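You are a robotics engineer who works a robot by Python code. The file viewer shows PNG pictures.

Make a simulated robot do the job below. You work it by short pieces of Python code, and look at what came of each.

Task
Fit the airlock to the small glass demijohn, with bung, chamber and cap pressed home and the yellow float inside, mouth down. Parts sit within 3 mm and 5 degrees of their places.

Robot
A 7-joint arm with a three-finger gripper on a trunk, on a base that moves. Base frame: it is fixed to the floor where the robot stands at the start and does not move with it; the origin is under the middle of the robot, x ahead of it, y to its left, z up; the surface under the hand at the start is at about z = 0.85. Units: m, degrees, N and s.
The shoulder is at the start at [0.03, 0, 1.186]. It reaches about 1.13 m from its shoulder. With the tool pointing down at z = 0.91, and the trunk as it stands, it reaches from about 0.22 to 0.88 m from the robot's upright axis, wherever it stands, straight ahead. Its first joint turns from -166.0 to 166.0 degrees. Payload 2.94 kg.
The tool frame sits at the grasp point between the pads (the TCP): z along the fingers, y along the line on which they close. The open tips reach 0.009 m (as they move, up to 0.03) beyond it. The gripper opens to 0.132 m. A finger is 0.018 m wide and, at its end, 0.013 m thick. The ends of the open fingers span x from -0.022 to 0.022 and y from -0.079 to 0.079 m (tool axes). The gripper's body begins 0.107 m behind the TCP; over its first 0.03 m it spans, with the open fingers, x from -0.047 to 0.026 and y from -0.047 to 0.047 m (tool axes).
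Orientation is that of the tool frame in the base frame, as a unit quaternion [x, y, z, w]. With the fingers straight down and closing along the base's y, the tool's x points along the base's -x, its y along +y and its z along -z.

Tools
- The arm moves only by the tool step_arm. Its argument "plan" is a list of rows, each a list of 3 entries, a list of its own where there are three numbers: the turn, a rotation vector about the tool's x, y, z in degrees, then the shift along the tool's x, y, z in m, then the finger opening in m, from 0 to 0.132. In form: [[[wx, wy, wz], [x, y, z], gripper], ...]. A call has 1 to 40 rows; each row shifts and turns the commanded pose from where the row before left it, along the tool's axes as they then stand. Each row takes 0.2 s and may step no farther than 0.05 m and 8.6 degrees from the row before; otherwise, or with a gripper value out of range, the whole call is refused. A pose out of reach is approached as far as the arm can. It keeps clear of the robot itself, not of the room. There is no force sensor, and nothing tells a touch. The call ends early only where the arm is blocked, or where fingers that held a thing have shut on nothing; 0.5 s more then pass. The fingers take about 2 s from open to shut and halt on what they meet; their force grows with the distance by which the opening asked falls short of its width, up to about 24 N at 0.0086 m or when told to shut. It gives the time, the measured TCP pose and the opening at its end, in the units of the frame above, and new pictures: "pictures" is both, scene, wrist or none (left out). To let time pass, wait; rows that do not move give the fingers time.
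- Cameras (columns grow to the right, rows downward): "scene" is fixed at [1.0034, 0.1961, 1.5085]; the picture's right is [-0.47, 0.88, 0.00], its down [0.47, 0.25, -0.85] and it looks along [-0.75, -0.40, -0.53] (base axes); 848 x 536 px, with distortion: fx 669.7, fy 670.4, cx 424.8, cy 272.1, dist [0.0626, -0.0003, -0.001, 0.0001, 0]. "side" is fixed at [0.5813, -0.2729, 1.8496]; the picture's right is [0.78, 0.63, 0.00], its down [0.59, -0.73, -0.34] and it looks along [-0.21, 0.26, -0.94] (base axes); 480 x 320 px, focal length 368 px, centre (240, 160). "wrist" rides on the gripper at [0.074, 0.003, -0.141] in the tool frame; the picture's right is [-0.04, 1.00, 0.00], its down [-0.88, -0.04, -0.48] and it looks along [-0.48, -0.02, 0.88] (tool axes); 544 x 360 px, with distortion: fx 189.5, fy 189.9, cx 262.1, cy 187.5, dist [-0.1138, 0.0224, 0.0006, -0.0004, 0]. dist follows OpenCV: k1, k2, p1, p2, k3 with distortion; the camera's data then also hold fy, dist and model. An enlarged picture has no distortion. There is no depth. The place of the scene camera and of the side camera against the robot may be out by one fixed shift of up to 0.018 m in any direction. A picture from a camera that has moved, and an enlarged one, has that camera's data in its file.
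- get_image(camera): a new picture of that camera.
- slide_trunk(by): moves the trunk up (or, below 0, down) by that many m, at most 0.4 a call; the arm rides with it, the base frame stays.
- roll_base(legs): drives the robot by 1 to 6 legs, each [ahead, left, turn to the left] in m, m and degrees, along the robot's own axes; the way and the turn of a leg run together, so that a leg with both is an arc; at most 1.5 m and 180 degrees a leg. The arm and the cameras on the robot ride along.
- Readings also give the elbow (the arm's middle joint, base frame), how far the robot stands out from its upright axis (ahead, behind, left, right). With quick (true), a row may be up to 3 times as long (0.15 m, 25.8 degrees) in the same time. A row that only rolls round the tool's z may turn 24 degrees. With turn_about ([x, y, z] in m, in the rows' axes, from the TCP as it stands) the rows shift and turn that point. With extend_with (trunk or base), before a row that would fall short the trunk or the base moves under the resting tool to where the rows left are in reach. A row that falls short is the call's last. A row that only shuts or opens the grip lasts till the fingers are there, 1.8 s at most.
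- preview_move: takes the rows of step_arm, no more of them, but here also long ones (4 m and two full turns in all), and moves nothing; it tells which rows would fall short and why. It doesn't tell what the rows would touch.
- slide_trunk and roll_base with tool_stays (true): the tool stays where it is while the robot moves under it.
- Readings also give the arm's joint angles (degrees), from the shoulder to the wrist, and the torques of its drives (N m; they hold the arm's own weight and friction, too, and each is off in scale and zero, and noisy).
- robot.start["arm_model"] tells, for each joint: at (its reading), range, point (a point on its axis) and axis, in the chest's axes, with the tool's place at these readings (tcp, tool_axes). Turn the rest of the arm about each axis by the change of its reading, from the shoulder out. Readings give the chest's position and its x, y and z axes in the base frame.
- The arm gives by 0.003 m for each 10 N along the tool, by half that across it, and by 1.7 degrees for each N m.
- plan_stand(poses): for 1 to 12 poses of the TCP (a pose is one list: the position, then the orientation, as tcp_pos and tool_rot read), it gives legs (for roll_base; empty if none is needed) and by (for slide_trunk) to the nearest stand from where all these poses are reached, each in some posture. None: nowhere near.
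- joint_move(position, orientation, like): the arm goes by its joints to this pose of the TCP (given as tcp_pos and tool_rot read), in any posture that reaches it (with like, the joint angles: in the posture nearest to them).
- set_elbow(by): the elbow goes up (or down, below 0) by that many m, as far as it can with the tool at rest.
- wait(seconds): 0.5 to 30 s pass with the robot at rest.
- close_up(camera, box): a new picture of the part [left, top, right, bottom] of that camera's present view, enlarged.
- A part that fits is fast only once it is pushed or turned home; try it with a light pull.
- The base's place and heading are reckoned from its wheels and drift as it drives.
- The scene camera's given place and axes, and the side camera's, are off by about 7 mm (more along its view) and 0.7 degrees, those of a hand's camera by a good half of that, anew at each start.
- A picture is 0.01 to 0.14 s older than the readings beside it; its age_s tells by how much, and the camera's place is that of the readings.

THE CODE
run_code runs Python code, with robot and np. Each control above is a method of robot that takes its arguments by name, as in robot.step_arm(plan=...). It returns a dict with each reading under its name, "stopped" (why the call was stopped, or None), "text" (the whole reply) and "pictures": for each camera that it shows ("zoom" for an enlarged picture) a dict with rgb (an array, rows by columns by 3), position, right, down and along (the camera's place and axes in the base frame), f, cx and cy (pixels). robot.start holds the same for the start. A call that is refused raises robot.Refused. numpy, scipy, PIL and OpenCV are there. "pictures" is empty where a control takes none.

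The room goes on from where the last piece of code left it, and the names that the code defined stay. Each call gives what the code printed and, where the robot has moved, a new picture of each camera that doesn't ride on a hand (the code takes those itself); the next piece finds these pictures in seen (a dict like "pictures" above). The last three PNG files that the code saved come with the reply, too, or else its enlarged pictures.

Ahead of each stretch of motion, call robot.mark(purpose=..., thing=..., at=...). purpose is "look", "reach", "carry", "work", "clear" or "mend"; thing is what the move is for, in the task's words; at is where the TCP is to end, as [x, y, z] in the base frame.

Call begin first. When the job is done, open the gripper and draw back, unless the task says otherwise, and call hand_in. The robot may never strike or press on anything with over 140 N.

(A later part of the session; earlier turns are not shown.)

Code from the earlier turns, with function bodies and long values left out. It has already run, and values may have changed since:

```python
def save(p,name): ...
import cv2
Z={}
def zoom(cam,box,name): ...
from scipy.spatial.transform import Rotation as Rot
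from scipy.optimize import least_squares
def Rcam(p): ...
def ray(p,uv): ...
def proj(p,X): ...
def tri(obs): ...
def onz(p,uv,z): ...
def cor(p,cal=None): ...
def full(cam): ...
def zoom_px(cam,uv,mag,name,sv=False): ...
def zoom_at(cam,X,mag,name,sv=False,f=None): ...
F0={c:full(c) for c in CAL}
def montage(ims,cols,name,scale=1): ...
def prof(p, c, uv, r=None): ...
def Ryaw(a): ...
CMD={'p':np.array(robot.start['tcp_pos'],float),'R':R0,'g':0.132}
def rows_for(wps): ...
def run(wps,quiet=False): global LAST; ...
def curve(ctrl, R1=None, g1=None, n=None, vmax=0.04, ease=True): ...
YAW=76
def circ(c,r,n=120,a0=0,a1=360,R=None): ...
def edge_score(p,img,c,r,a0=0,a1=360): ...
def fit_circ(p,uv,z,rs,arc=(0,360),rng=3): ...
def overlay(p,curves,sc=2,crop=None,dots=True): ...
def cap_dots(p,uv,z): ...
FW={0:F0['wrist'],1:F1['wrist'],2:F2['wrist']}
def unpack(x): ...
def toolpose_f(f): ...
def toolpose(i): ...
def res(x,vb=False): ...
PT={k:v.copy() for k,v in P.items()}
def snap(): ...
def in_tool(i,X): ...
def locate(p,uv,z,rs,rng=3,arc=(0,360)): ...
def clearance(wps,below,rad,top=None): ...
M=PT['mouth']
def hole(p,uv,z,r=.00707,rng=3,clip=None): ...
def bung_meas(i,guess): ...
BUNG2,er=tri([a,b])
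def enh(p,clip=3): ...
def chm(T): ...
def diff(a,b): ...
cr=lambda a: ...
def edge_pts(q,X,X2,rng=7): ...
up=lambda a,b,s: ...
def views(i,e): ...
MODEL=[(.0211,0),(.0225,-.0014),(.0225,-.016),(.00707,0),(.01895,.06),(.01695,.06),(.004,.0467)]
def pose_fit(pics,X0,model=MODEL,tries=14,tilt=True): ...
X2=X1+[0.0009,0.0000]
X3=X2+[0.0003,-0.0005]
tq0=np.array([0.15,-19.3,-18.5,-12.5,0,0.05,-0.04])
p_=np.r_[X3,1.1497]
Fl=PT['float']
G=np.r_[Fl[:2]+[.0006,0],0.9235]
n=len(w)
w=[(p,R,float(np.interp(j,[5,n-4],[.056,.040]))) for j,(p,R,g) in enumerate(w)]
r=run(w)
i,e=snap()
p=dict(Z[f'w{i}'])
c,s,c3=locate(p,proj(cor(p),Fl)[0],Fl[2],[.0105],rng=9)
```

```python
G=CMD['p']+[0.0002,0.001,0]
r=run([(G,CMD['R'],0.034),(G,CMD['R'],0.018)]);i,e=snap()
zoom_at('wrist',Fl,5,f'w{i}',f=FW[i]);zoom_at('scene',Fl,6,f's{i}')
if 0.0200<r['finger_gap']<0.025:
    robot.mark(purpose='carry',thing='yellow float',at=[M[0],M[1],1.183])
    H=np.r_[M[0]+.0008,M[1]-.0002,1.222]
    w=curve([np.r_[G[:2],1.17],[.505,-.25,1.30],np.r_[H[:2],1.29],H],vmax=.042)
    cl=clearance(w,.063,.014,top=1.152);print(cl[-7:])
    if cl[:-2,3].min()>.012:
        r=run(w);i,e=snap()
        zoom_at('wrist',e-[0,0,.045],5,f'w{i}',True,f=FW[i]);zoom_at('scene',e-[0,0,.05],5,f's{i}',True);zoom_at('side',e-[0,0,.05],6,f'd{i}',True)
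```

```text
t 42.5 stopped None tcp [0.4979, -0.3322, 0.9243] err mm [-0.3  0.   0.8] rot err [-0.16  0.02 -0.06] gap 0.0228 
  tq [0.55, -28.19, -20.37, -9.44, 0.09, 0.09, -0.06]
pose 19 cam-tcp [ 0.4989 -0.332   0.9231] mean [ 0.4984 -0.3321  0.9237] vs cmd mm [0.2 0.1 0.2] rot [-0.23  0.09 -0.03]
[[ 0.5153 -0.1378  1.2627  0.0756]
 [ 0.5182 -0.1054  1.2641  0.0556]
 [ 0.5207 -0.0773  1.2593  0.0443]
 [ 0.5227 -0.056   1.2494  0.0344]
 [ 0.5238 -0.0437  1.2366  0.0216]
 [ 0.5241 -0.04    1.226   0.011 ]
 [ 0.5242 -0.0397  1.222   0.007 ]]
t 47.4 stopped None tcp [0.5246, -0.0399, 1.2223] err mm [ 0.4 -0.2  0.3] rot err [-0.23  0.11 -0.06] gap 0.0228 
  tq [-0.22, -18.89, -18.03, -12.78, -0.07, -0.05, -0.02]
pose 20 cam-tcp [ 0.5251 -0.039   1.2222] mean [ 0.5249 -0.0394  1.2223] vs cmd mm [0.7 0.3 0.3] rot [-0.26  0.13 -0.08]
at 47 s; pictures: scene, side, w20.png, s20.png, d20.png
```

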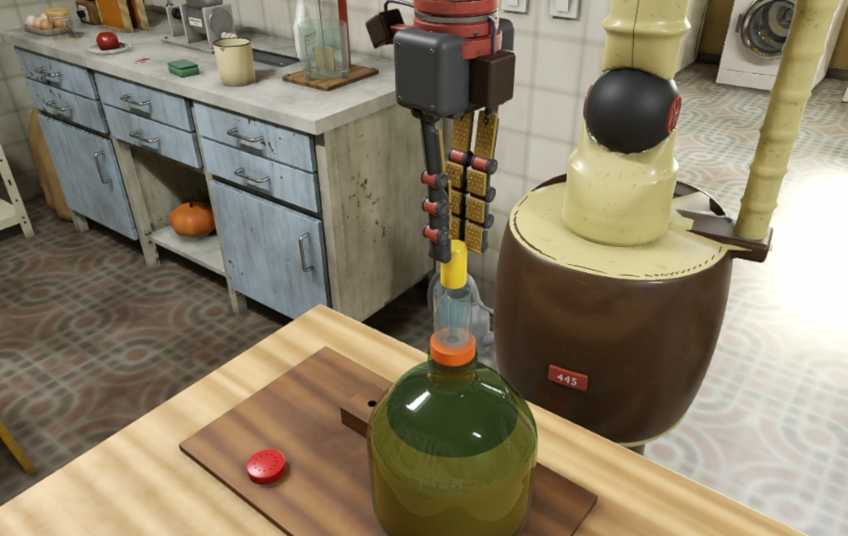

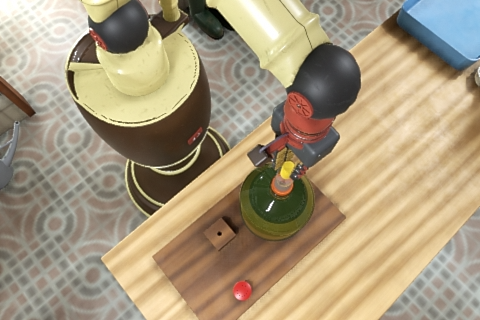

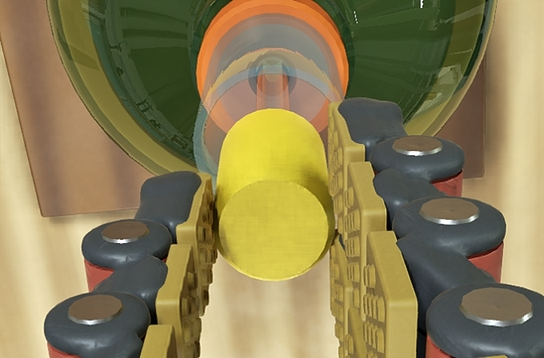

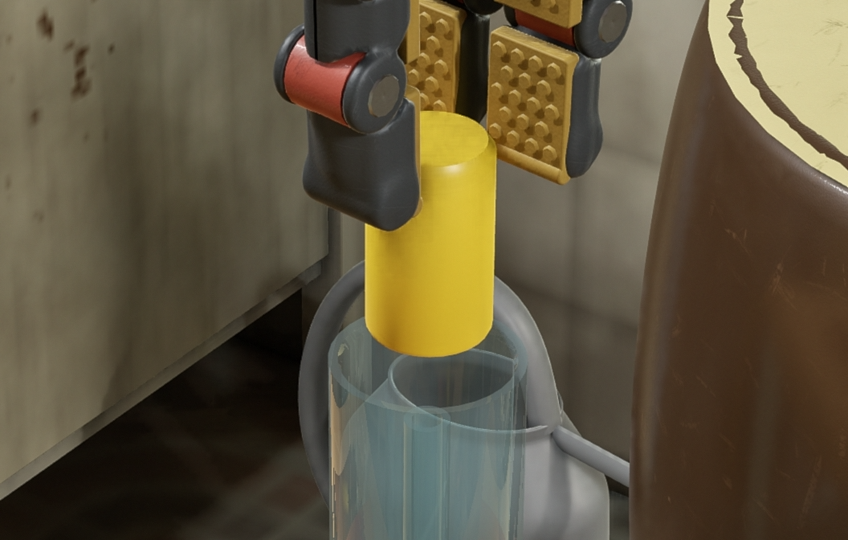

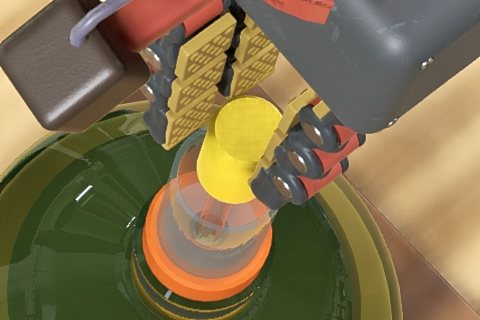

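```python
FM=[(.0105,0),(.012,-.0015),(.012,-.040)]
print('on board');pose_fit([Z['scene0_float'],Z['side0_float']],Fl,model=FM,tries=3)
Ft,tf=pose_fit([Z['s20'],Z['d20']],np.r_[M[:2],1.2],model=FM,tries=8)
q=cor(Z['s20']);t_,R_=toolpose(20)
# fingertip corner of the near double finger, on the plane of its pad
def on_plane(q,uv,p0,n):
    o,d=ray(q,uv);return o+d*((p0-o)@n)/(d@n)
ny=R_.apply([0,1,0]);nx=R_.apply([1,0,0])
print('tip',on_plane(q,(560,184),Ft+ny*.0113,ny),on_plane(q,(560,184),Ft-nx*.022,nx),on_plane(q,(392,231),Ft-nx*.008,nx))
montage([overlay(cor(Z[n]),[circ(Ft+[0,0,z],r_,24) for r_,z in FM],sc,(proj(cor(Z[n]),Ft-[0,0,.02])[0],600)) for n,sc in (('s20',2),('d20',3.5))],2,'m.png')
```

```text
on board
  fit -7.99 [ 0.4975 -0.333   0.9009] off axis mm [ -25.9202 -293.3968] tilt [-0.78  0.38]
  fit -7.99 [ 0.4975 -0.333   0.9009] off axis mm [ -25.9182 -293.3961] tilt [-0.78  0.39]
  fit -6.94 [ 0.5238 -0.0391  1.2001] off axis mm [0.3664 0.5582] tilt [-0.17  0.7 ]
  fit -6.94 [ 0.5238 -0.0391  1.2001] off axis mm [0.3647 0.5544] tilt [-0.17  0.7 ]
tip [ 0.518  -0.0157  1.1935] [ 0.519  -0.0152  1.1941] [ 0.5448 -0.0361  1.1923]
at 47 s; pictures: m.png
```

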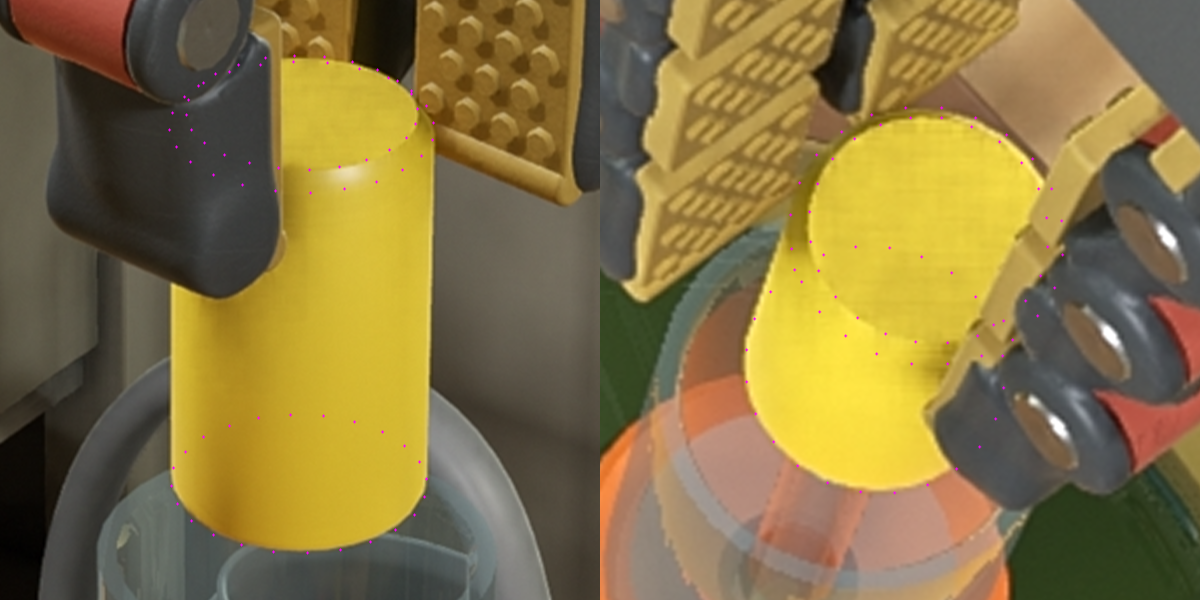

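```python
X4=CMD['p'][:2]-[.0003,.0006]
r=run([(np.r_[X4,z],CMD['R'],CMD['g']) for z in [1.219,1.212,1.203,1.195,1.189,1.185,1.183]]);i,e=snap()
def viewsF(i):
    zoom_at('wrist',np.r_[M[:2],1.15],5,f'w{i}',True,f=FW[i]);zoom_at('scene',np.r_[M[:2],1.13],5,f's{i}',True);zoom_at('side',np.r_[M[:2],1.14],6,f'd{i}',True)
viewsF(i)
Ft,tf=pose_fit([Z[f's{i}'],Z[f'd{i}']],np.r_[M[:2],1.161],model=FM,tries=8)
```

```text
t 49.1 stopped None tcp [0.5235, -0.0418, 1.1828] err mm [-0.4 -1.5 -0.2] rot err [-0.23  0.11 -0.06] gap 0.0228 
  tq [0.63, -19.35, -18.35, -12.46, 0.12, -0.03, -0.09]
pose 21 cam-tcp [ 0.523  -0.0406  1.1826] mean [ 0.5232 -0.0412  1.1827] vs cmd mm [-0.6 -0.9 -0.3] rot [-0.27  0.08 -0.03]
  fit -6.404 [ 0.5232 -0.0398  1.1609] off axis mm [-0.1924 -0.2109] tilt [-0.12  0.79]
  fit -6.404 [ 0.5232 -0.0398  1.1609] off axis mm [-0.1935 -0.2112] tilt [-0.12  0.79]
at 49 s; pictures: scene, side, w21.png, s21.png, d21.png
```

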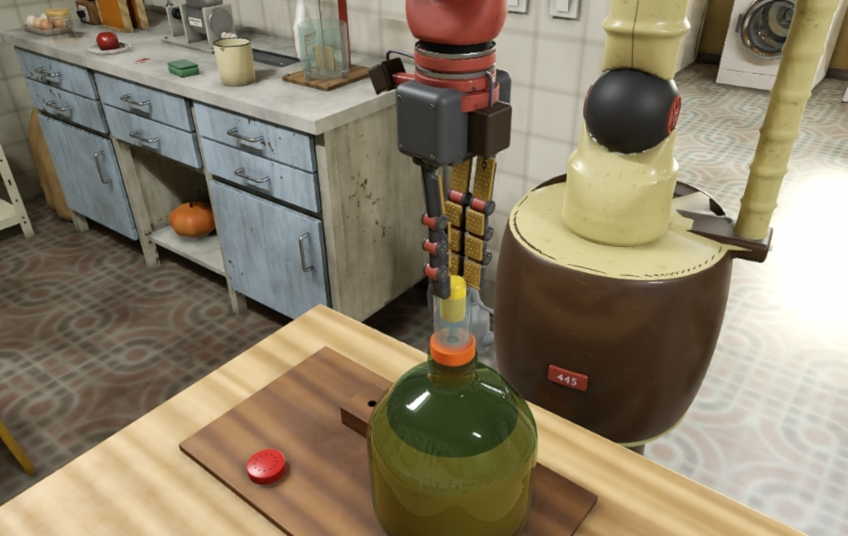

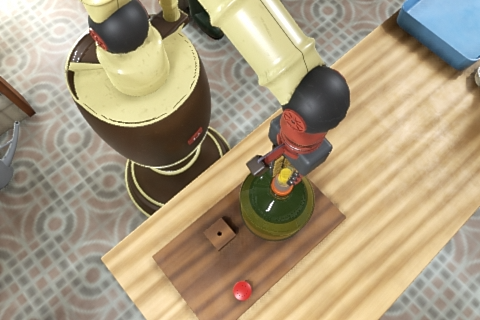

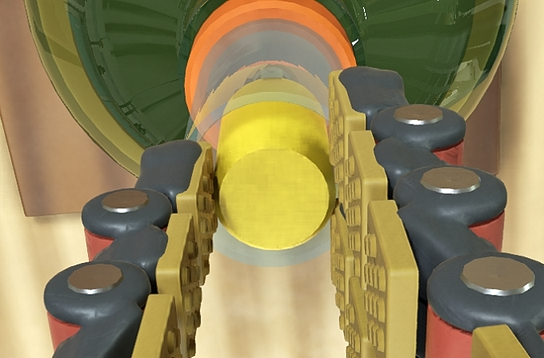

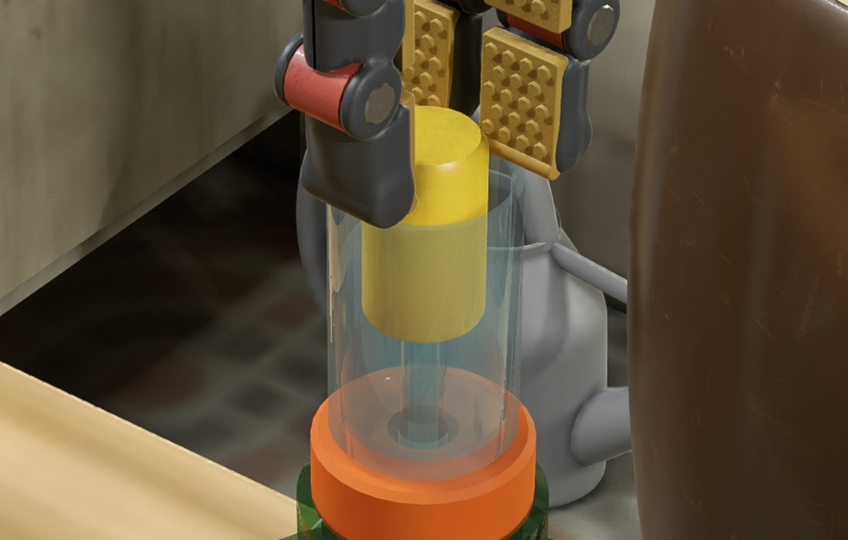

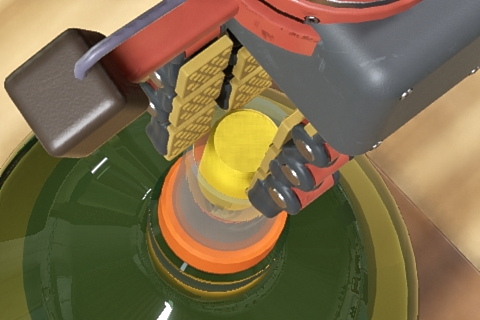

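```python
robot.mark(purpose='clear',thing='yellow float',at=CMD['p'].tolist())
r=run([(CMD['p'],CMD['R'],0.0225),(CMD['p'],CMD['R'],0.030)]);i,e=snap()
viewsF(i)
```

```text
t 50.1 stopped None tcp [0.5245, -0.04, 1.1837] err mm [0.6 0.3 0.7] rot err [-0.3   0.2   0.19] gap 0.0296 
  tq [0.23, -18.48, -18.51, -12.84, 0.01, 0.03, -0.06]
pose 22 cam-tcp [ 0.5236 -0.0415  1.1829] mean [ 0.5241 -0.0407  1.1833] vs cmd mm [ 0.2 -0.4  0.3] rot [-0.33  0.1   0.  ]
at 50 s; pictures: scene, side, w22.png, s22.png, d22.png
```

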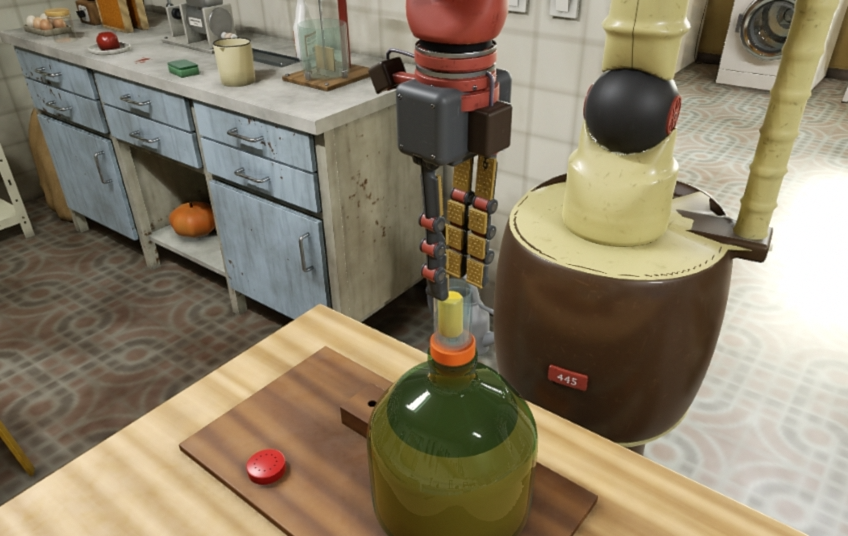

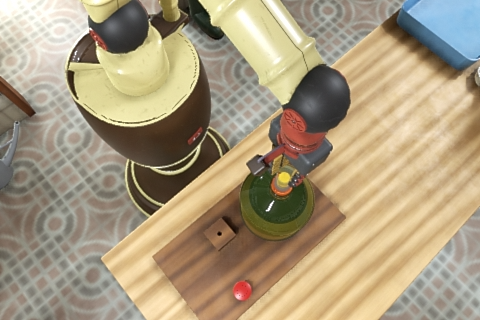

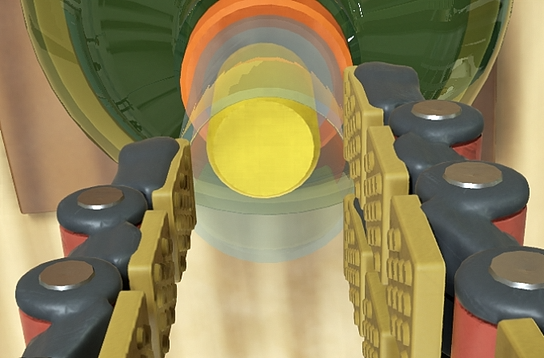

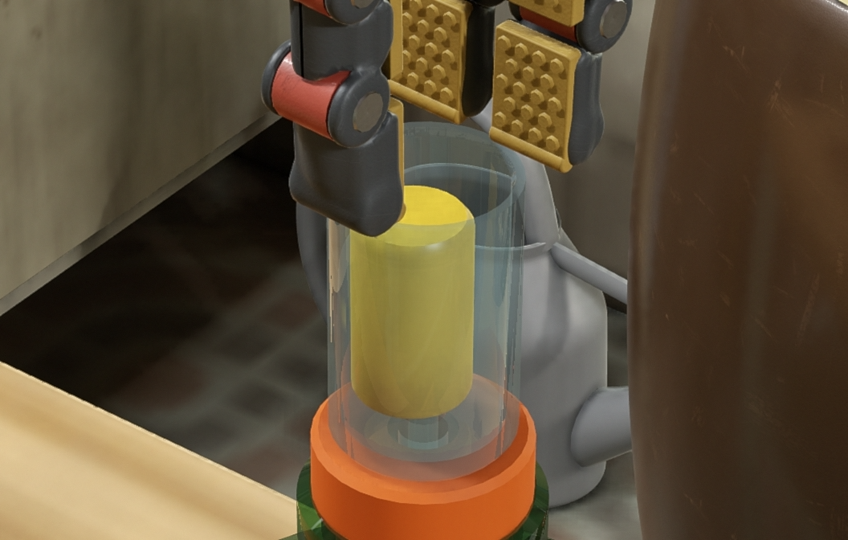

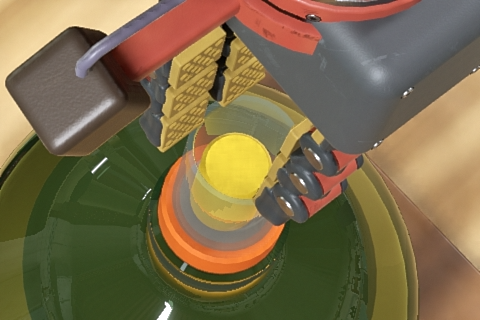

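```python
Ft,tf=pose_fit([Z['s22'],Z['d22']],np.r_[M[:2]+[.001,-.002],1.142],model=FM,tries=10)
zoom_at('scene',np.r_[M[:2],1.125],6,'s22b');zoom_at('wrist',np.r_[M[:2],1.135],6,'w22b',f=FW[22])
Ft,tf=pose_fit([Z['s22b'],Z['d22']],Ft,model=FM,tries=5)
Ct,_=pose_fit([Z['s22b'],Z['d22']],BUNG2,model=[MODEL[k] for k in (0,1,2,4,5)],tries=4)
Rf=Rot.from_rotvec(np.radians([*tf,0]))
# wrist check: float top against the chamber's rim in one picture
p=Z['w22b'];c1,s1,_=locate(p,proj(cor(p),np.r_[M[:2],1.152])[0],1.152,[.01895,.01695],rng=9);c2,s2,_=locate(p,proj(cor(p),Ft)[0],Ft[2],[.0105],rng=9);print('wrist',(c2-c1)*1000,s1,s2)
montage([overlay(cor(Z[n]),[circ(Ft+Rf.apply([0,0,z]),r_,24,R=Rf) for r_,z in FM]+[circ(np.r_[M[:2],1.152],.01895,30)],sc,(proj(cor(Z[n]),Ft-[0,0,.015])[0],600)) for n,sc in (('s22b',1.4),('d22',3.5))]+[overlay(cor(p),[circ(c1,.01895*s1,30),circ(c2,.0105*s2,24)],2,(proj(cor(p),Ft)[0],600))],3,'m.png')
```

```text
fit -6.847 [ 0.5237 -0.0422  1.1422] off axis mm [ 0.2151 -2.5946] tilt [0.22 0.44]
  fit -6.847 [ 0.5237 -0.0422  1.1422] off axis mm [ 0.2186 -2.5953] tilt [0.22 0.44]
  fit -6.694 [ 0.5237 -0.0423  1.1421] off axis mm [ 0.2295 -2.6881] tilt [0.3  0.75]
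  fit -6.693 [ 0.5237 -0.0423  1.1421] off axis mm [ 0.2338 -2.6852] tilt [0.33 0.7 ]
  fit -6.269 [ 0.5234 -0.0396  1.092 ] off axis mm [-0.0432  0.0692] tilt [-0.07 -0.18]
  fit -6.269 [ 0.5234 -0.0396  1.092 ] off axis mm [-0.0415  0.072 ] tilt [-0.08 -0.18]
wrist [ 0.8141 -2.9346 -9.8844] 0.9915602681706912 1.0402367923241191
at 50 s; pictures: m.png
```

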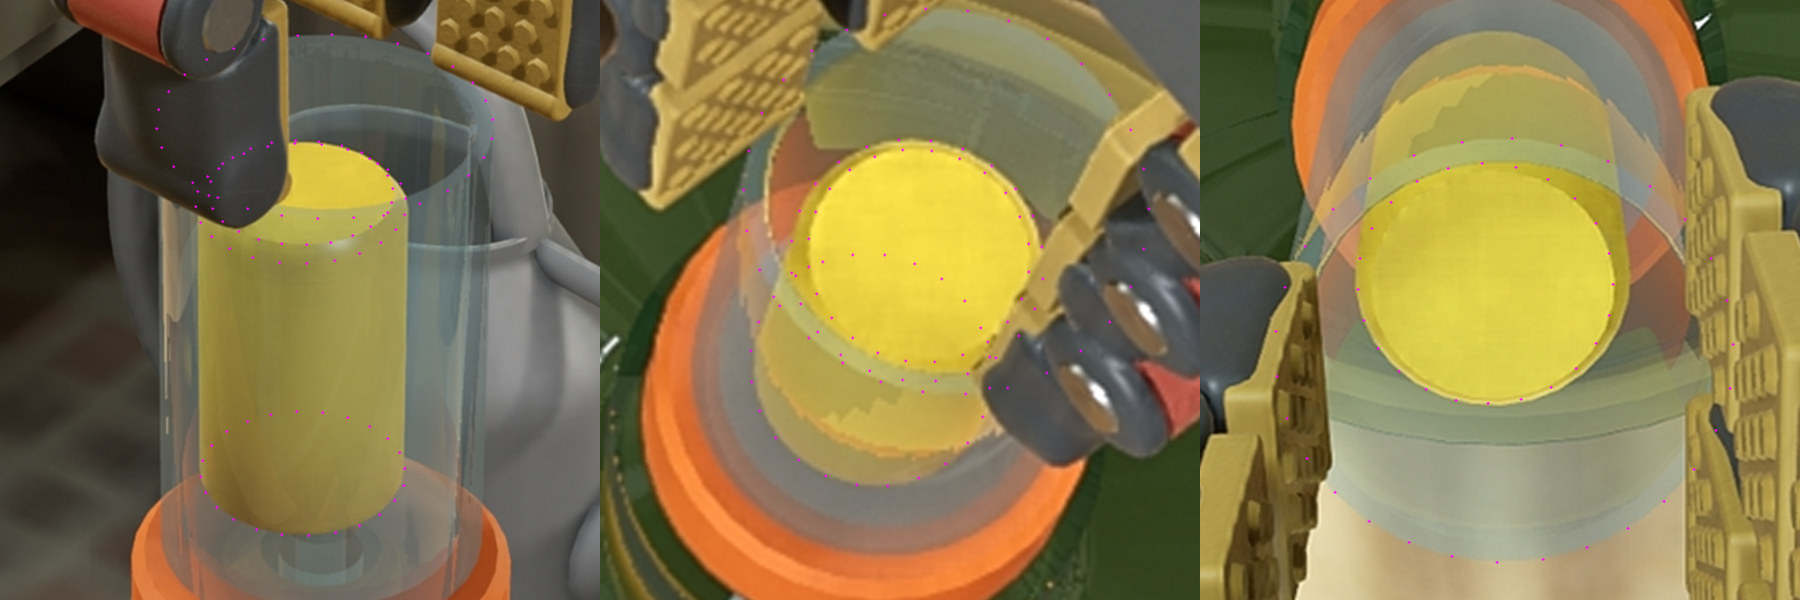

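```python
ty=CMD['R'].apply([0,1,0])[:2]
off=np.array([0.0003,-0.00265])
N0=np.array([0.5234,-0.0392])+ty*0.020+off/2
robot.mark(purpose='mend',thing='yellow float',at=[*(N0-off),1.171])
tq0=np.array(LAST['joint torques']);p0=CMD['p'][:2].copy()
w=[(np.r_[p0+(N0-p0)*s,z],CMD['R'],CMD['g']) for s,z in [(.15,1.1845),(.55,1.1855),(.92,1.185),(1,1.182),(1,1.177),(1,1.173),(1,1.1707)]]
r=run(w);i,e=snap();print(np.array(r['joint torques'])-tq0)
viewsF(i)
Ft,tf=pose_fit([Z[f's{i}'],Z[f'd{i}']],Ft,model=FM,tries=5)
```

```text
t 51.8 stopped None tcp [0.5044, -0.0356, 1.1718] err mm [0.3 0.1 1.1] rot err [-0.23  0.11  0.19] gap 0.0288 
  tq [-0.45, -15.8, -16.43, -11.61, 0.19, -0.12, -0.04]
pose 23 cam-tcp [ 0.5038 -0.0344  1.171 ] mean [ 0.5041 -0.035   1.1714] vs cmd mm [-0.1  0.7  0.7] rot [-0.36 -0.03 -0.03]
[-0.68  2.68  2.08  1.23  0.18 -0.15  0.02]
  fit -6.082 [ 0.5238 -0.0418  1.1424] off axis mm [ 0.33   -2.1749] tilt [-0.41  0.65]
  fit -6.082 [ 0.5238 -0.0418  1.1424] off axis mm [ 0.3343 -2.1783] tilt [-0.4   0.65]
at 52 s; pictures: scene, side, w23.png, s23.png, d23.png
```

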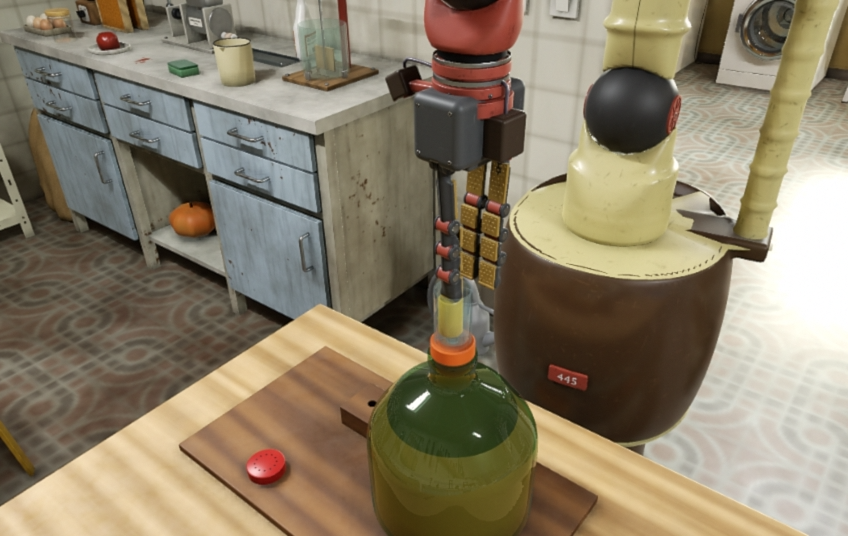

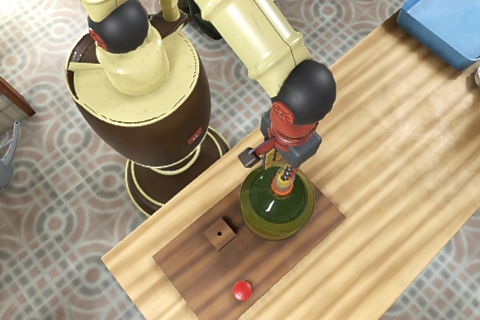

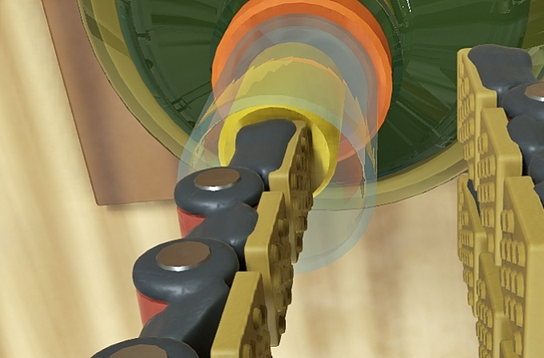

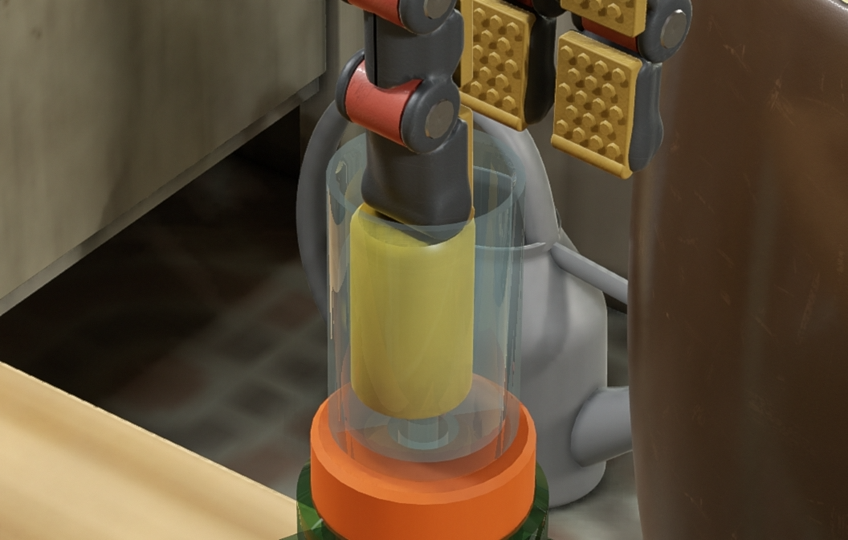

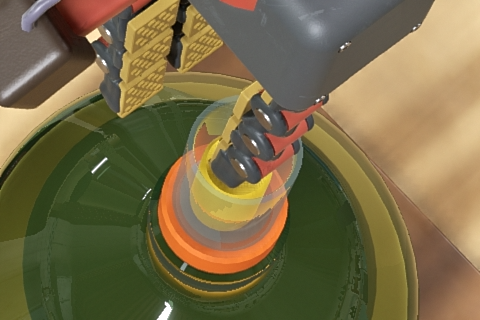

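```python
r=run([(np.r_[N0-off*s,1.171],CMD['R'],CMD['g']) for s in (.3,.7,1.0)]);i,e=snap();print(np.array(r['joint torques'])-tq0)
viewsF(i)
Ft,tf=pose_fit([Z[f's{i}'],Z[f'd{i}']],np.r_[M[:2]+[0,-.001],1.1421],model=FM,tries=10)
```

```text
t 52.9 stopped None tcp [0.5042, -0.0347, 1.1729] err mm [ 0.4 -1.7  1.9] rot err [-0.32  0.04  0.03] gap 0.0298 
  tq [-0.66, -16.23, -16.17, -10.97, 0.31, 0.02, -0.06]
pose 24 cam-tcp [ 0.5046 -0.0358  1.172 ] mean [ 0.5044 -0.0352  1.1724] vs cmd mm [ 0.6 -2.2  1.4] rot [-0.43 -0.01 -0.04]
[-0.89  2.25  2.34  1.87  0.3  -0.01  0.  ]
  fit -6.108 [ 0.5242 -0.0408  1.1424] off axis mm [ 0.7393 -1.1376] tilt [-0.51  0.55]
  fit -6.108 [ 0.5242 -0.0408  1.1424] off axis mm [ 0.7362 -1.1368] tilt [-0.51  0.55]
at 53 s; pictures: scene, side, w24.png, s24.png, d24.png
```

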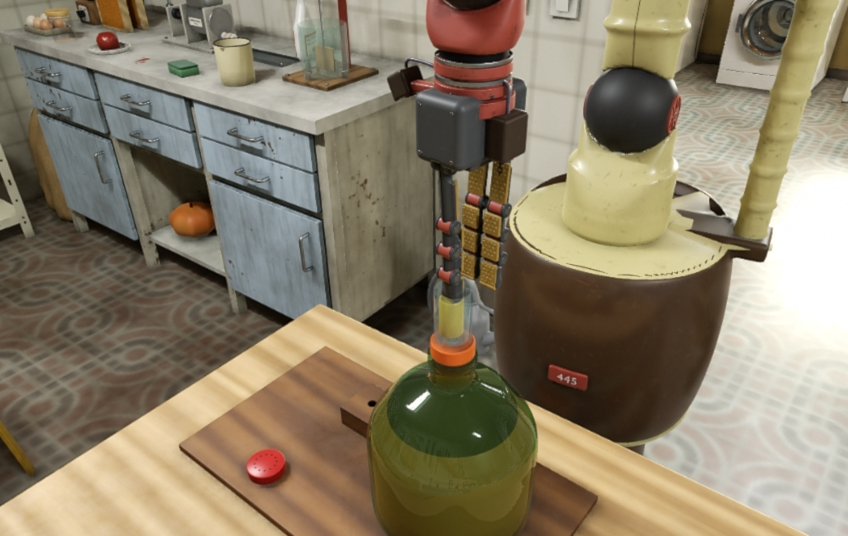

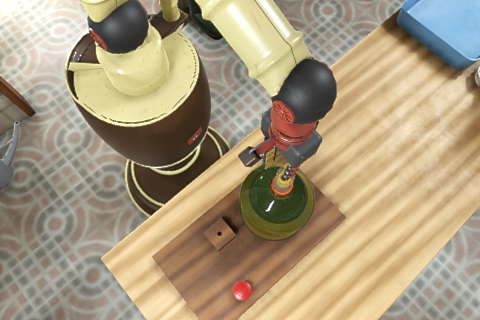

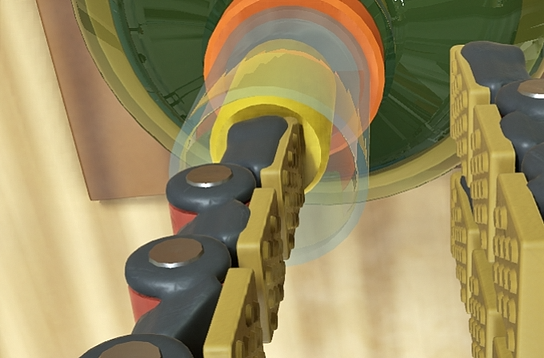

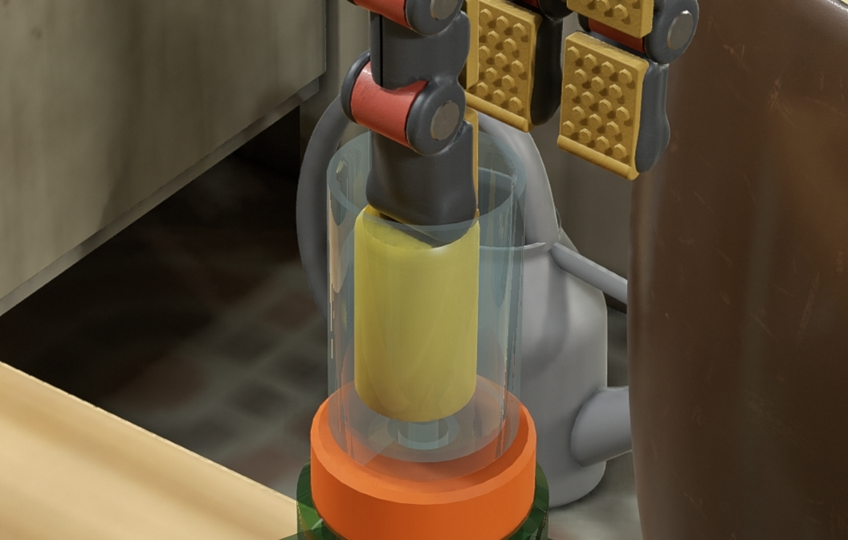

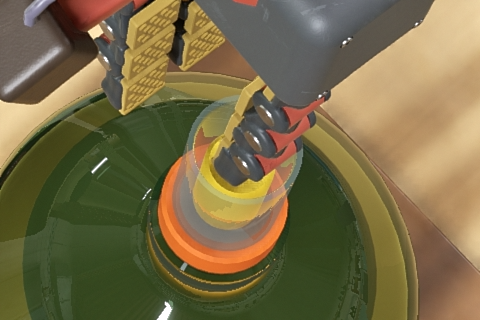

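```python
N1=N0-off+[-.0003,0]
robot.mark(purpose='clear',thing='yellow float',at=[*N1,1.2])
r=run([(np.r_[N1,z],CMD['R'],CMD['g']) for z in (1.1716,1.1723,1.175,1.182,1.192,1.2)]);i,e=snap()
viewsF(i)
Ft,tf=pose_fit([Z[f's{i}'],Z[f'd{i}']],np.r_[M[:2]+[0,-.0005],1.1421],model=FM,tries=10)
Ct,_=pose_fit([Z[f's{i}'],Z[f'd{i}']],BUNG2,model=[MODEL[k] for k in (0,1,4,5)],tries=4)
```

```text
t 54.5 stopped None tcp [0.5021, -0.0328, 1.2015] err mm [-1.4  0.2  1.5] rot err [-0.39  0.13  0.1 ] gap 0.0298 
  tq [0.14, -16.89, -17.93, -12.75, 0.03, 0.13, -0.04]
pose 25 cam-tcp [ 0.5027 -0.0328  1.2005] mean [ 0.5024 -0.0328  1.201 ] vs cmd mm [-1.1  0.2  1. ] rot [-0.47  0.04  0.01]
  fit -7.073 [ 0.524  -0.0398  1.1422] off axis mm [ 0.5134 -0.1805] tilt [0.12 0.37]
  fit -7.073 [ 0.524  -0.0398  1.1422] off axis mm [ 0.5119 -0.1812] tilt [0.12 0.36]
  fit -7.254 [ 0.5234 -0.0396  1.092 ] off axis mm [-0.0318  0.0539] tilt [-0.13  0.01]
  fit -7.254 [ 0.5234 -0.0396  1.092 ] off axis mm [-0.0316  0.0516] tilt [-0.13  0.01]
at 54 s; pictures: scene, side, w25.png, s25.png, d25.png
```

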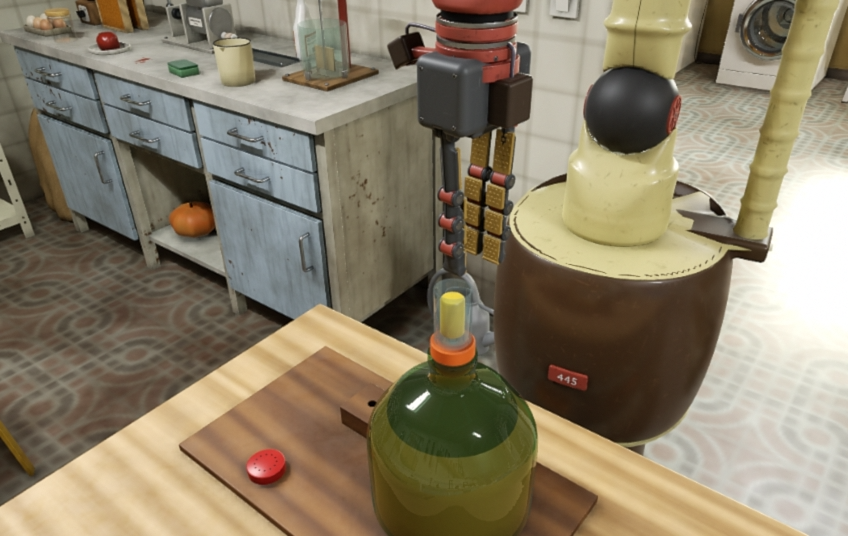

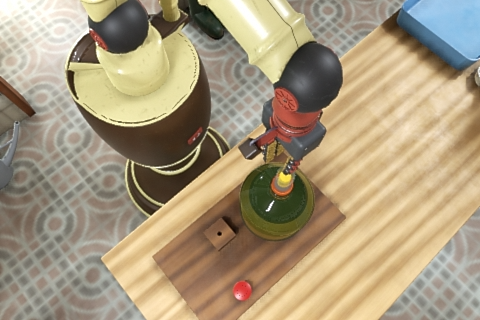

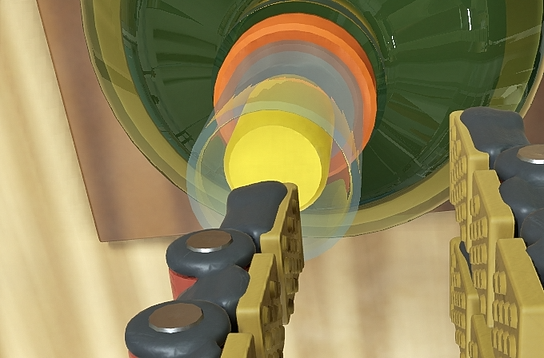

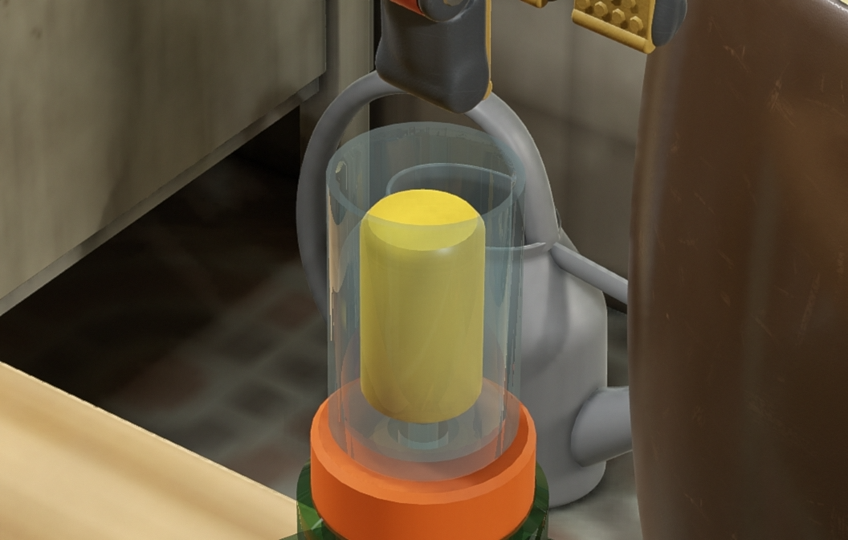

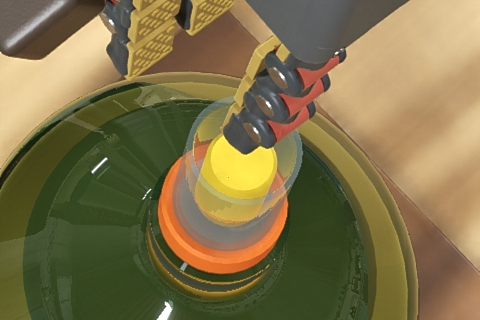

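```python
K=PT['cap'];q=cor(Z['sC'])
print([prof(q,K,uv) for uv in [(258,428),(423,400)]],prof(q,K,(347,475),.0225),prof(q,K,(351,505),.0225))
CMD['R']=Rot.from_rotvec(np.radians([-.33,.1,0]))*CMD['R'];CMD['p']=CMD['p']+[-.0003,0,.0005]
G=np.r_[K[:2]+[.0004,0],0.8930]
w=curve([[.505,-.05,1.235],np.r_[G[:2]+[-.02,.03],1.21],np.r_[G[:2],1.12],np.r_[G[:2],1.03],G],R1=Ryaw(YAW),vmax=.045)
n=len(w);w=[(p,R,float(np.interp(j,[1,n-6],[.030,.062]))) for j,(p,R,g) in enumerate(w)]
print(clearance(w,.03,.05,top=1.152))
robot.mark(purpose='reach',thing='cap',at=G.tolist())
r=run(w);i,e=snap()
zoom_at('wrist',K,3.5,f'w{i}',True,f=FW[i]);zoom_at('scene',K,6,f's{i}',True)
q=cor(Z[f'w{i}']);c,s=cap_dots(q,proj(q,K)[0],K[2]);print(in_tool(i,c),s,in_tool(i,q['position']+(c-q['position'])*.9957/s))
```

```text
[(np.float64(0.0222), np.float64(0.0021)), (np.float64(0.0228), np.float64(-0.0038))] (np.float64(0.0014), np.float64(-0.0019)) (np.float64(0.002), np.float64(-0.0137))
[[ 0.5032 -0.033   1.2005  0.0185]
 [ 0.5039 -0.0363  1.2046  0.0226]
 [ 0.5078 -0.0495  1.2107  0.0287]
 [ 0.5153 -0.0716  1.213   0.031 ]
 [ 0.5256 -0.1001  1.2101  0.0281]
 [ 0.538  -0.1327  1.201   0.0264]
 [ 0.5514 -0.1668  1.1844  0.0544]
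 [ 0.5645 -0.1989  1.1591  0.0886]
 [ 0.5757 -0.2251  1.1251  0.094 ]
 [ 0.5836 -0.2426  1.0852  0.0828]
 [ 0.5881 -0.2521  1.0435  0.0735]
 [ 0.5903 -0.2564  1.0035  0.077 ]
 [ 0.5912 -0.258   0.9675  0.0787]
 [ 0.5914 -0.2584  0.937   0.0793]
 [ 0.5915 -0.2585  0.9135  0.0794]
 [ 0.5915 -0.2585  0.8984  0.0794]
 [ 0.5915 -0.2585  0.893   0.0794]]
t 58.7 stopped None tcp [0.5921, -0.2568, 0.891] err mm [ 0.6  1.7 -2. ] rot err [0.27 0.21 0.03] gap 0.0616 
  tq [0.13, -31.23, -21.2, -9.42, -0.03, 0.03, -0.02]
pose 26 cam-tcp [ 0.5926 -0.2559  0.8912] mean [ 0.5923 -0.2563  0.8911] vs cmd mm [ 0.8  2.2 -1.9] rot [0.08 0.1  0.03]
[ 0.0025 -0.0006  0.0171] 0.9903254108979026 [ 0.0021 -0.0007  0.018 ]
at 59 s; pictures: scene, side, w26.png, s26.png
```

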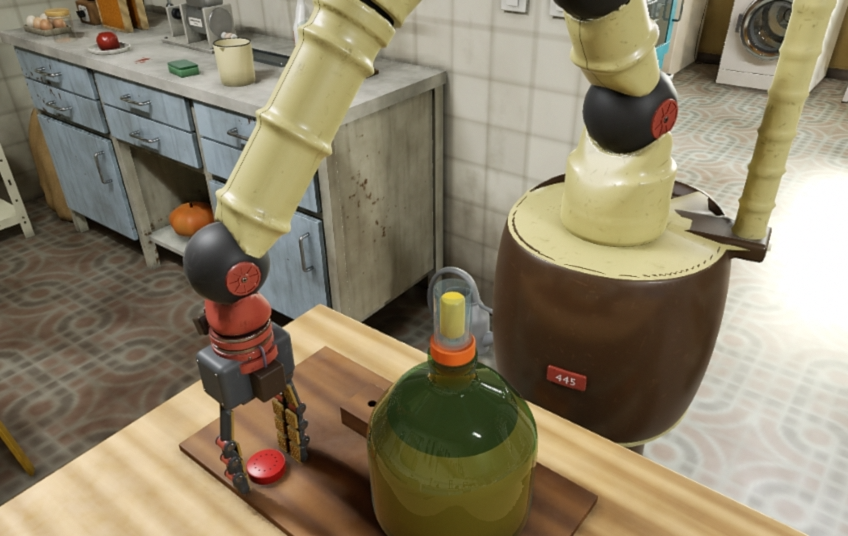

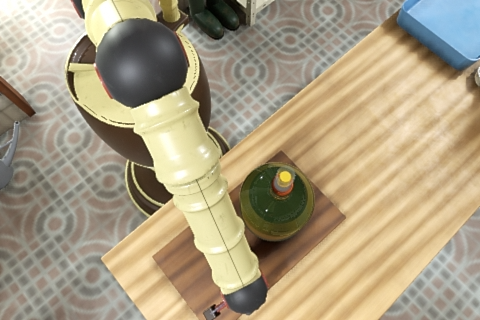

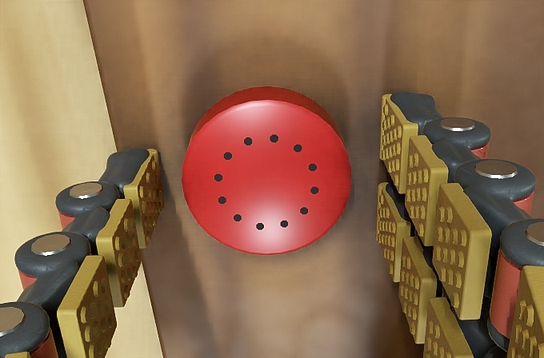

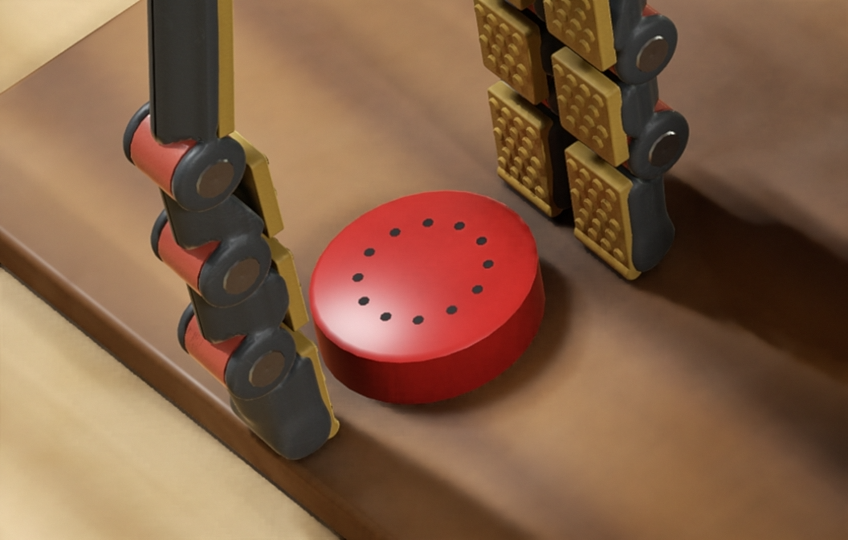

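```python
G=CMD['p']+CMD['R'].apply([.0023,-.001,-.0007])
r=run([(G,CMD['R'],0.055),(G,CMD['R'],0.031)]);i,e=snap()
zoom_at('wrist',K,3.5,f'w{i}',f=FW[i])
q=cor(Z[f'w{i}']);c,s=cap_dots(q,proj(q,K)[0],K[2]);print(in_tool(i,c),s,in_tool(i,q['position']+(c-q['position'])*.9957/s))
if 0.040<r['finger_gap']<0.046:
    robot.mark(purpose='carry',thing='cap',at=[M[0],M[1],1.174])
    H=np.array([.5238,-.0400,1.192])
    w=curve([np.r_[G[:2],1.14],[.575,-.205,1.27],np.r_[H[:2],1.26],H],vmax=.042)
    cl=clearance(w,.033,.025,top=1.152);print(cl[-7:],cl[:-2,3].min())
    if cl[:-2,3].min()>.012:
        r=run(w);i,e=snap()
        def viewsC(i):
            zoom_at('wrist',np.r_[M[:2],1.15],4,f'w{i}',True,f=FW[i]);zoom_at('scene',np.r_[M[:2],1.125],4.5,f's{i}',True,f=F0['scene']);zoom_at('side',np.r_[M[:2],1.14],6,f'd{i}',True,f=F0['side'])
        viewsC(i)
```

```text
t 59.7 stopped None tcp [0.5927, -0.2595, 0.8927] err mm [ 0.8  1.5 -1. ] rot err [0.41 0.03 0.19] gap 0.0443 
  tq [0.39, -31.24, -21.18, -9.54, 0.06, 0.02, -0.04]
pose 27 cam-tcp [ 0.5945 -0.2596  0.8912] mean [ 0.5936 -0.2596  0.892 ] vs cmd mm [ 1.7  1.4 -1.7] rot [ 0.33 -0.1   0.13]
[0.0008 0.     0.0172] 0.982245998528773 [-0.0002 -0.      0.0193]
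[[ 0.5555 -0.1426  1.2243  0.0692]
 [ 0.5455 -0.11    1.2336  0.0537]
 [ 0.5363 -0.0802  1.2325  0.0475]
 [ 0.5291 -0.0571  1.2228  0.0378]
 [ 0.5251 -0.0441  1.2085  0.0235]
 [ 0.5239 -0.0403  1.1965  0.0115]
 [ 0.5238 -0.04    1.192   0.007 ]] 0.02349050450329515
t 64.5 stopped None tcp [0.5241, -0.0388, 1.192] err mm [0.3 1.2 0. ] rot err [ 0.39 -0.13  0.19] gap 0.0443 
  tq [0.52, -18.38, -18.38, -13.0, 0.02, -0.04, -0.1]
pose 28 cam-tcp [ 0.5256 -0.0395  1.191 ] mean [ 0.5248 -0.0391  1.1915] vs cmd mm [ 1.   0.9 -0.5] rot [ 0.2  -0.02  0.05]
at 64 s; pictures: scene, side, w28.png, s28.png, d28.png
```

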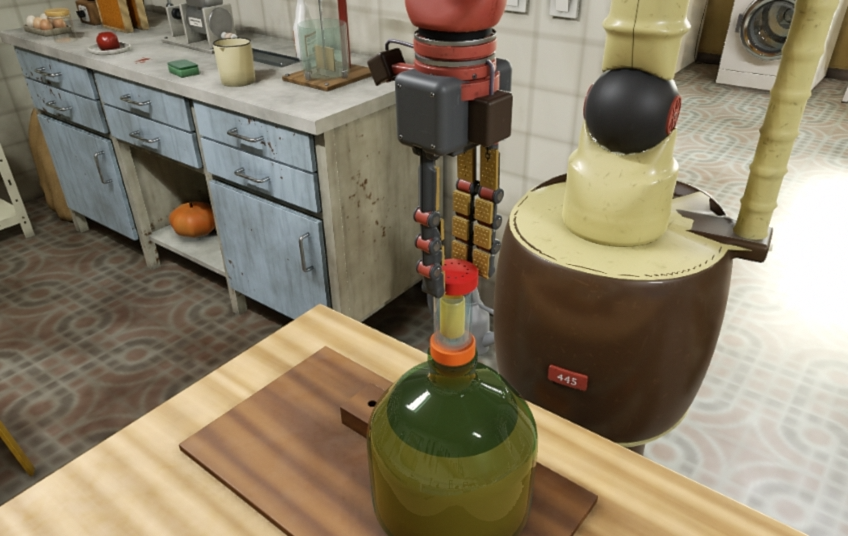

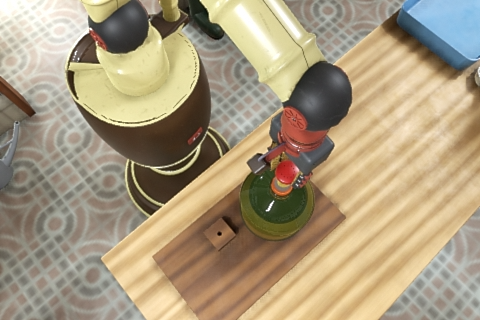

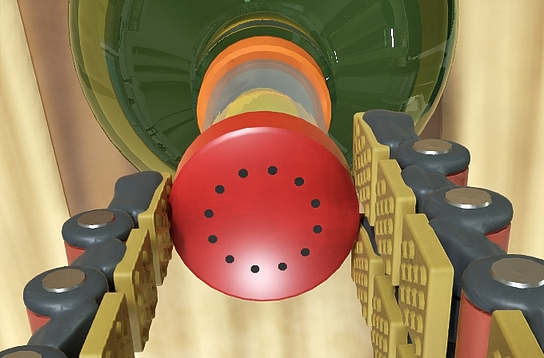

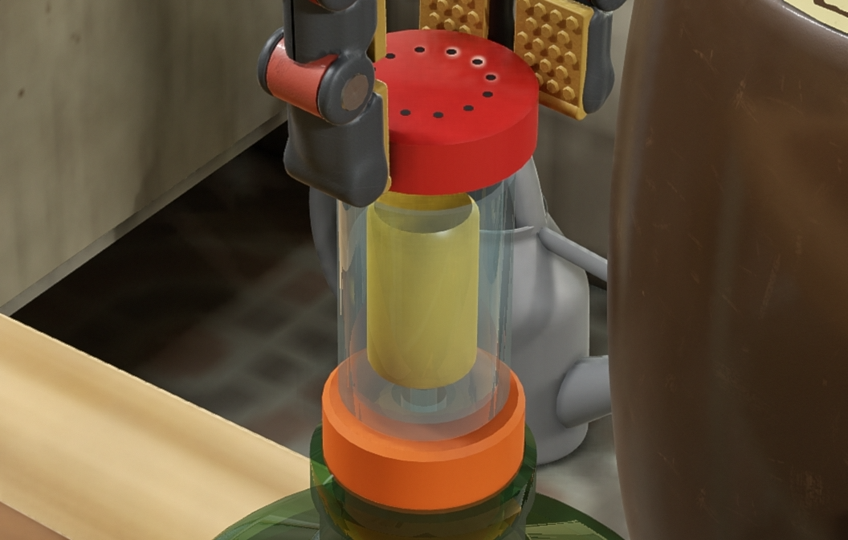

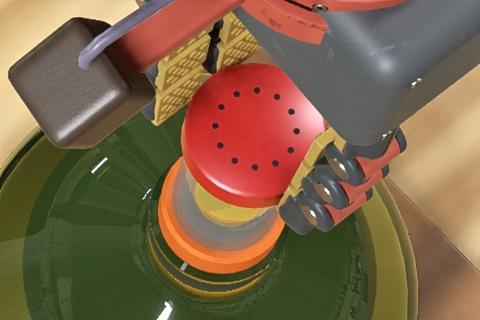

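```python
def dots_px(q,c):
    im=q['rgb'].astype(float);med=cv2.medianBlur(q['rgb'].astype(np.uint8),25).astype(float)
    m=np.zeros(im.shape[:2],np.uint8);cv2.fillPoly(m,[proj(q,circ(c,.019)).astype(np.int32)],1)
    dk=(med[...,0]-im[...,0])*m;n,lab=cv2.connectedComponents(((im[...,0]<115)&(m>0)).astype(np.uint8));P=[]
    for k in range(1,n):
        mk=(lab==k).astype(np.uint8);yy,xx=np.nonzero(mk)
        ring=cv2.dilate(mk,np.ones((7,7)))>cv2.dilate(mk,np.ones((5,5)))
        if 8<len(xx)<200 and (im[...,0]-im[...,1])[ring].min()>45: P.append((xx.mean(),yy.mean()))
    return np.array(P)
def cap_pose(pics,c0):
    qs=[cor(p) for p in pics];D=[dots_px(q,c0) for q in qs]
    a=np.array([onz(qs[1],u,c0[2]) for u in D[1]]);cc=least_squares(lambda x:np.linalg.norm(a[:,:2]-x,axis=1)-.013,c0[:2]).x
    ph=np.degrees(np.angle(np.mean(np.exp(12j*np.arctan2(a[:,1]-cc[1],a[:,0]-cc[0])))))/12
    def f(x):
        X=circ(x[:3]*1e-3,x[6]*1e-3,12,x[5],x[5]+360,Rot.from_rotvec(np.radians([x[3],x[4],0])));o=[]
        for q,d in zip(qs,D):
            u=proj(q,X);j=np.linalg.norm(d[:,None]-u[None],axis=2).argmin(1);o+=list((d-u[j]).ravel())
        return o
    s=min((least_squares(f,[*(cc*1e3),c0[2]*1e3+dz,0,0,ph,13],loss='soft_l1',f_scale=.5) for dz in (-3,-1.5,0,1.5,3)),key=lambda s:s.cost);x=s.x
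    print('cap',x[:3]*1e-3,'off axis mm',x[:2]-AX*1e3,'tilt',x[3:5],'r',x[6],'n',[len(d) for d in D],'rms',np.std(s.fun));return x[:3]*1e-3,x[3:5]
AX=np.array([.52341,-.03952])
cap_pose([Z['scene0_cap'],Z['side0_cap']],K)
Kc,tk=cap_pose([Z['s28'],Z['d28']],np.r_[M[:2],1.174])
q=cor(Z['s28']);print(prof(q,Kc,(428,144),.0225),prof(q,Kc,(428,195),.0225),prof(q,Kc,(538,90)))
```

```text
cap [ 0.5911 -0.2585  0.874 ] off axis mm [  67.6656 -219.0128] tilt [-0.0578 -0.1852] r 12.9573334317606 n [12, 11] rms 0.09570738127296993
cap [ 0.5241 -0.0386  1.1733] off axis mm [0.6723 0.9023] tilt [-0.2783 -0.1158] r 12.934957358977313 n [8, 12] rms 0.0777899054677358
(np.float64(0.0001), np.float64(-0.0009)) (np.float64(0.0001), np.float64(-0.0132)) (np.float64(0.0226), np.float64(-0.0013))
at 64 s; pictures: none, as the robot has not moved
```

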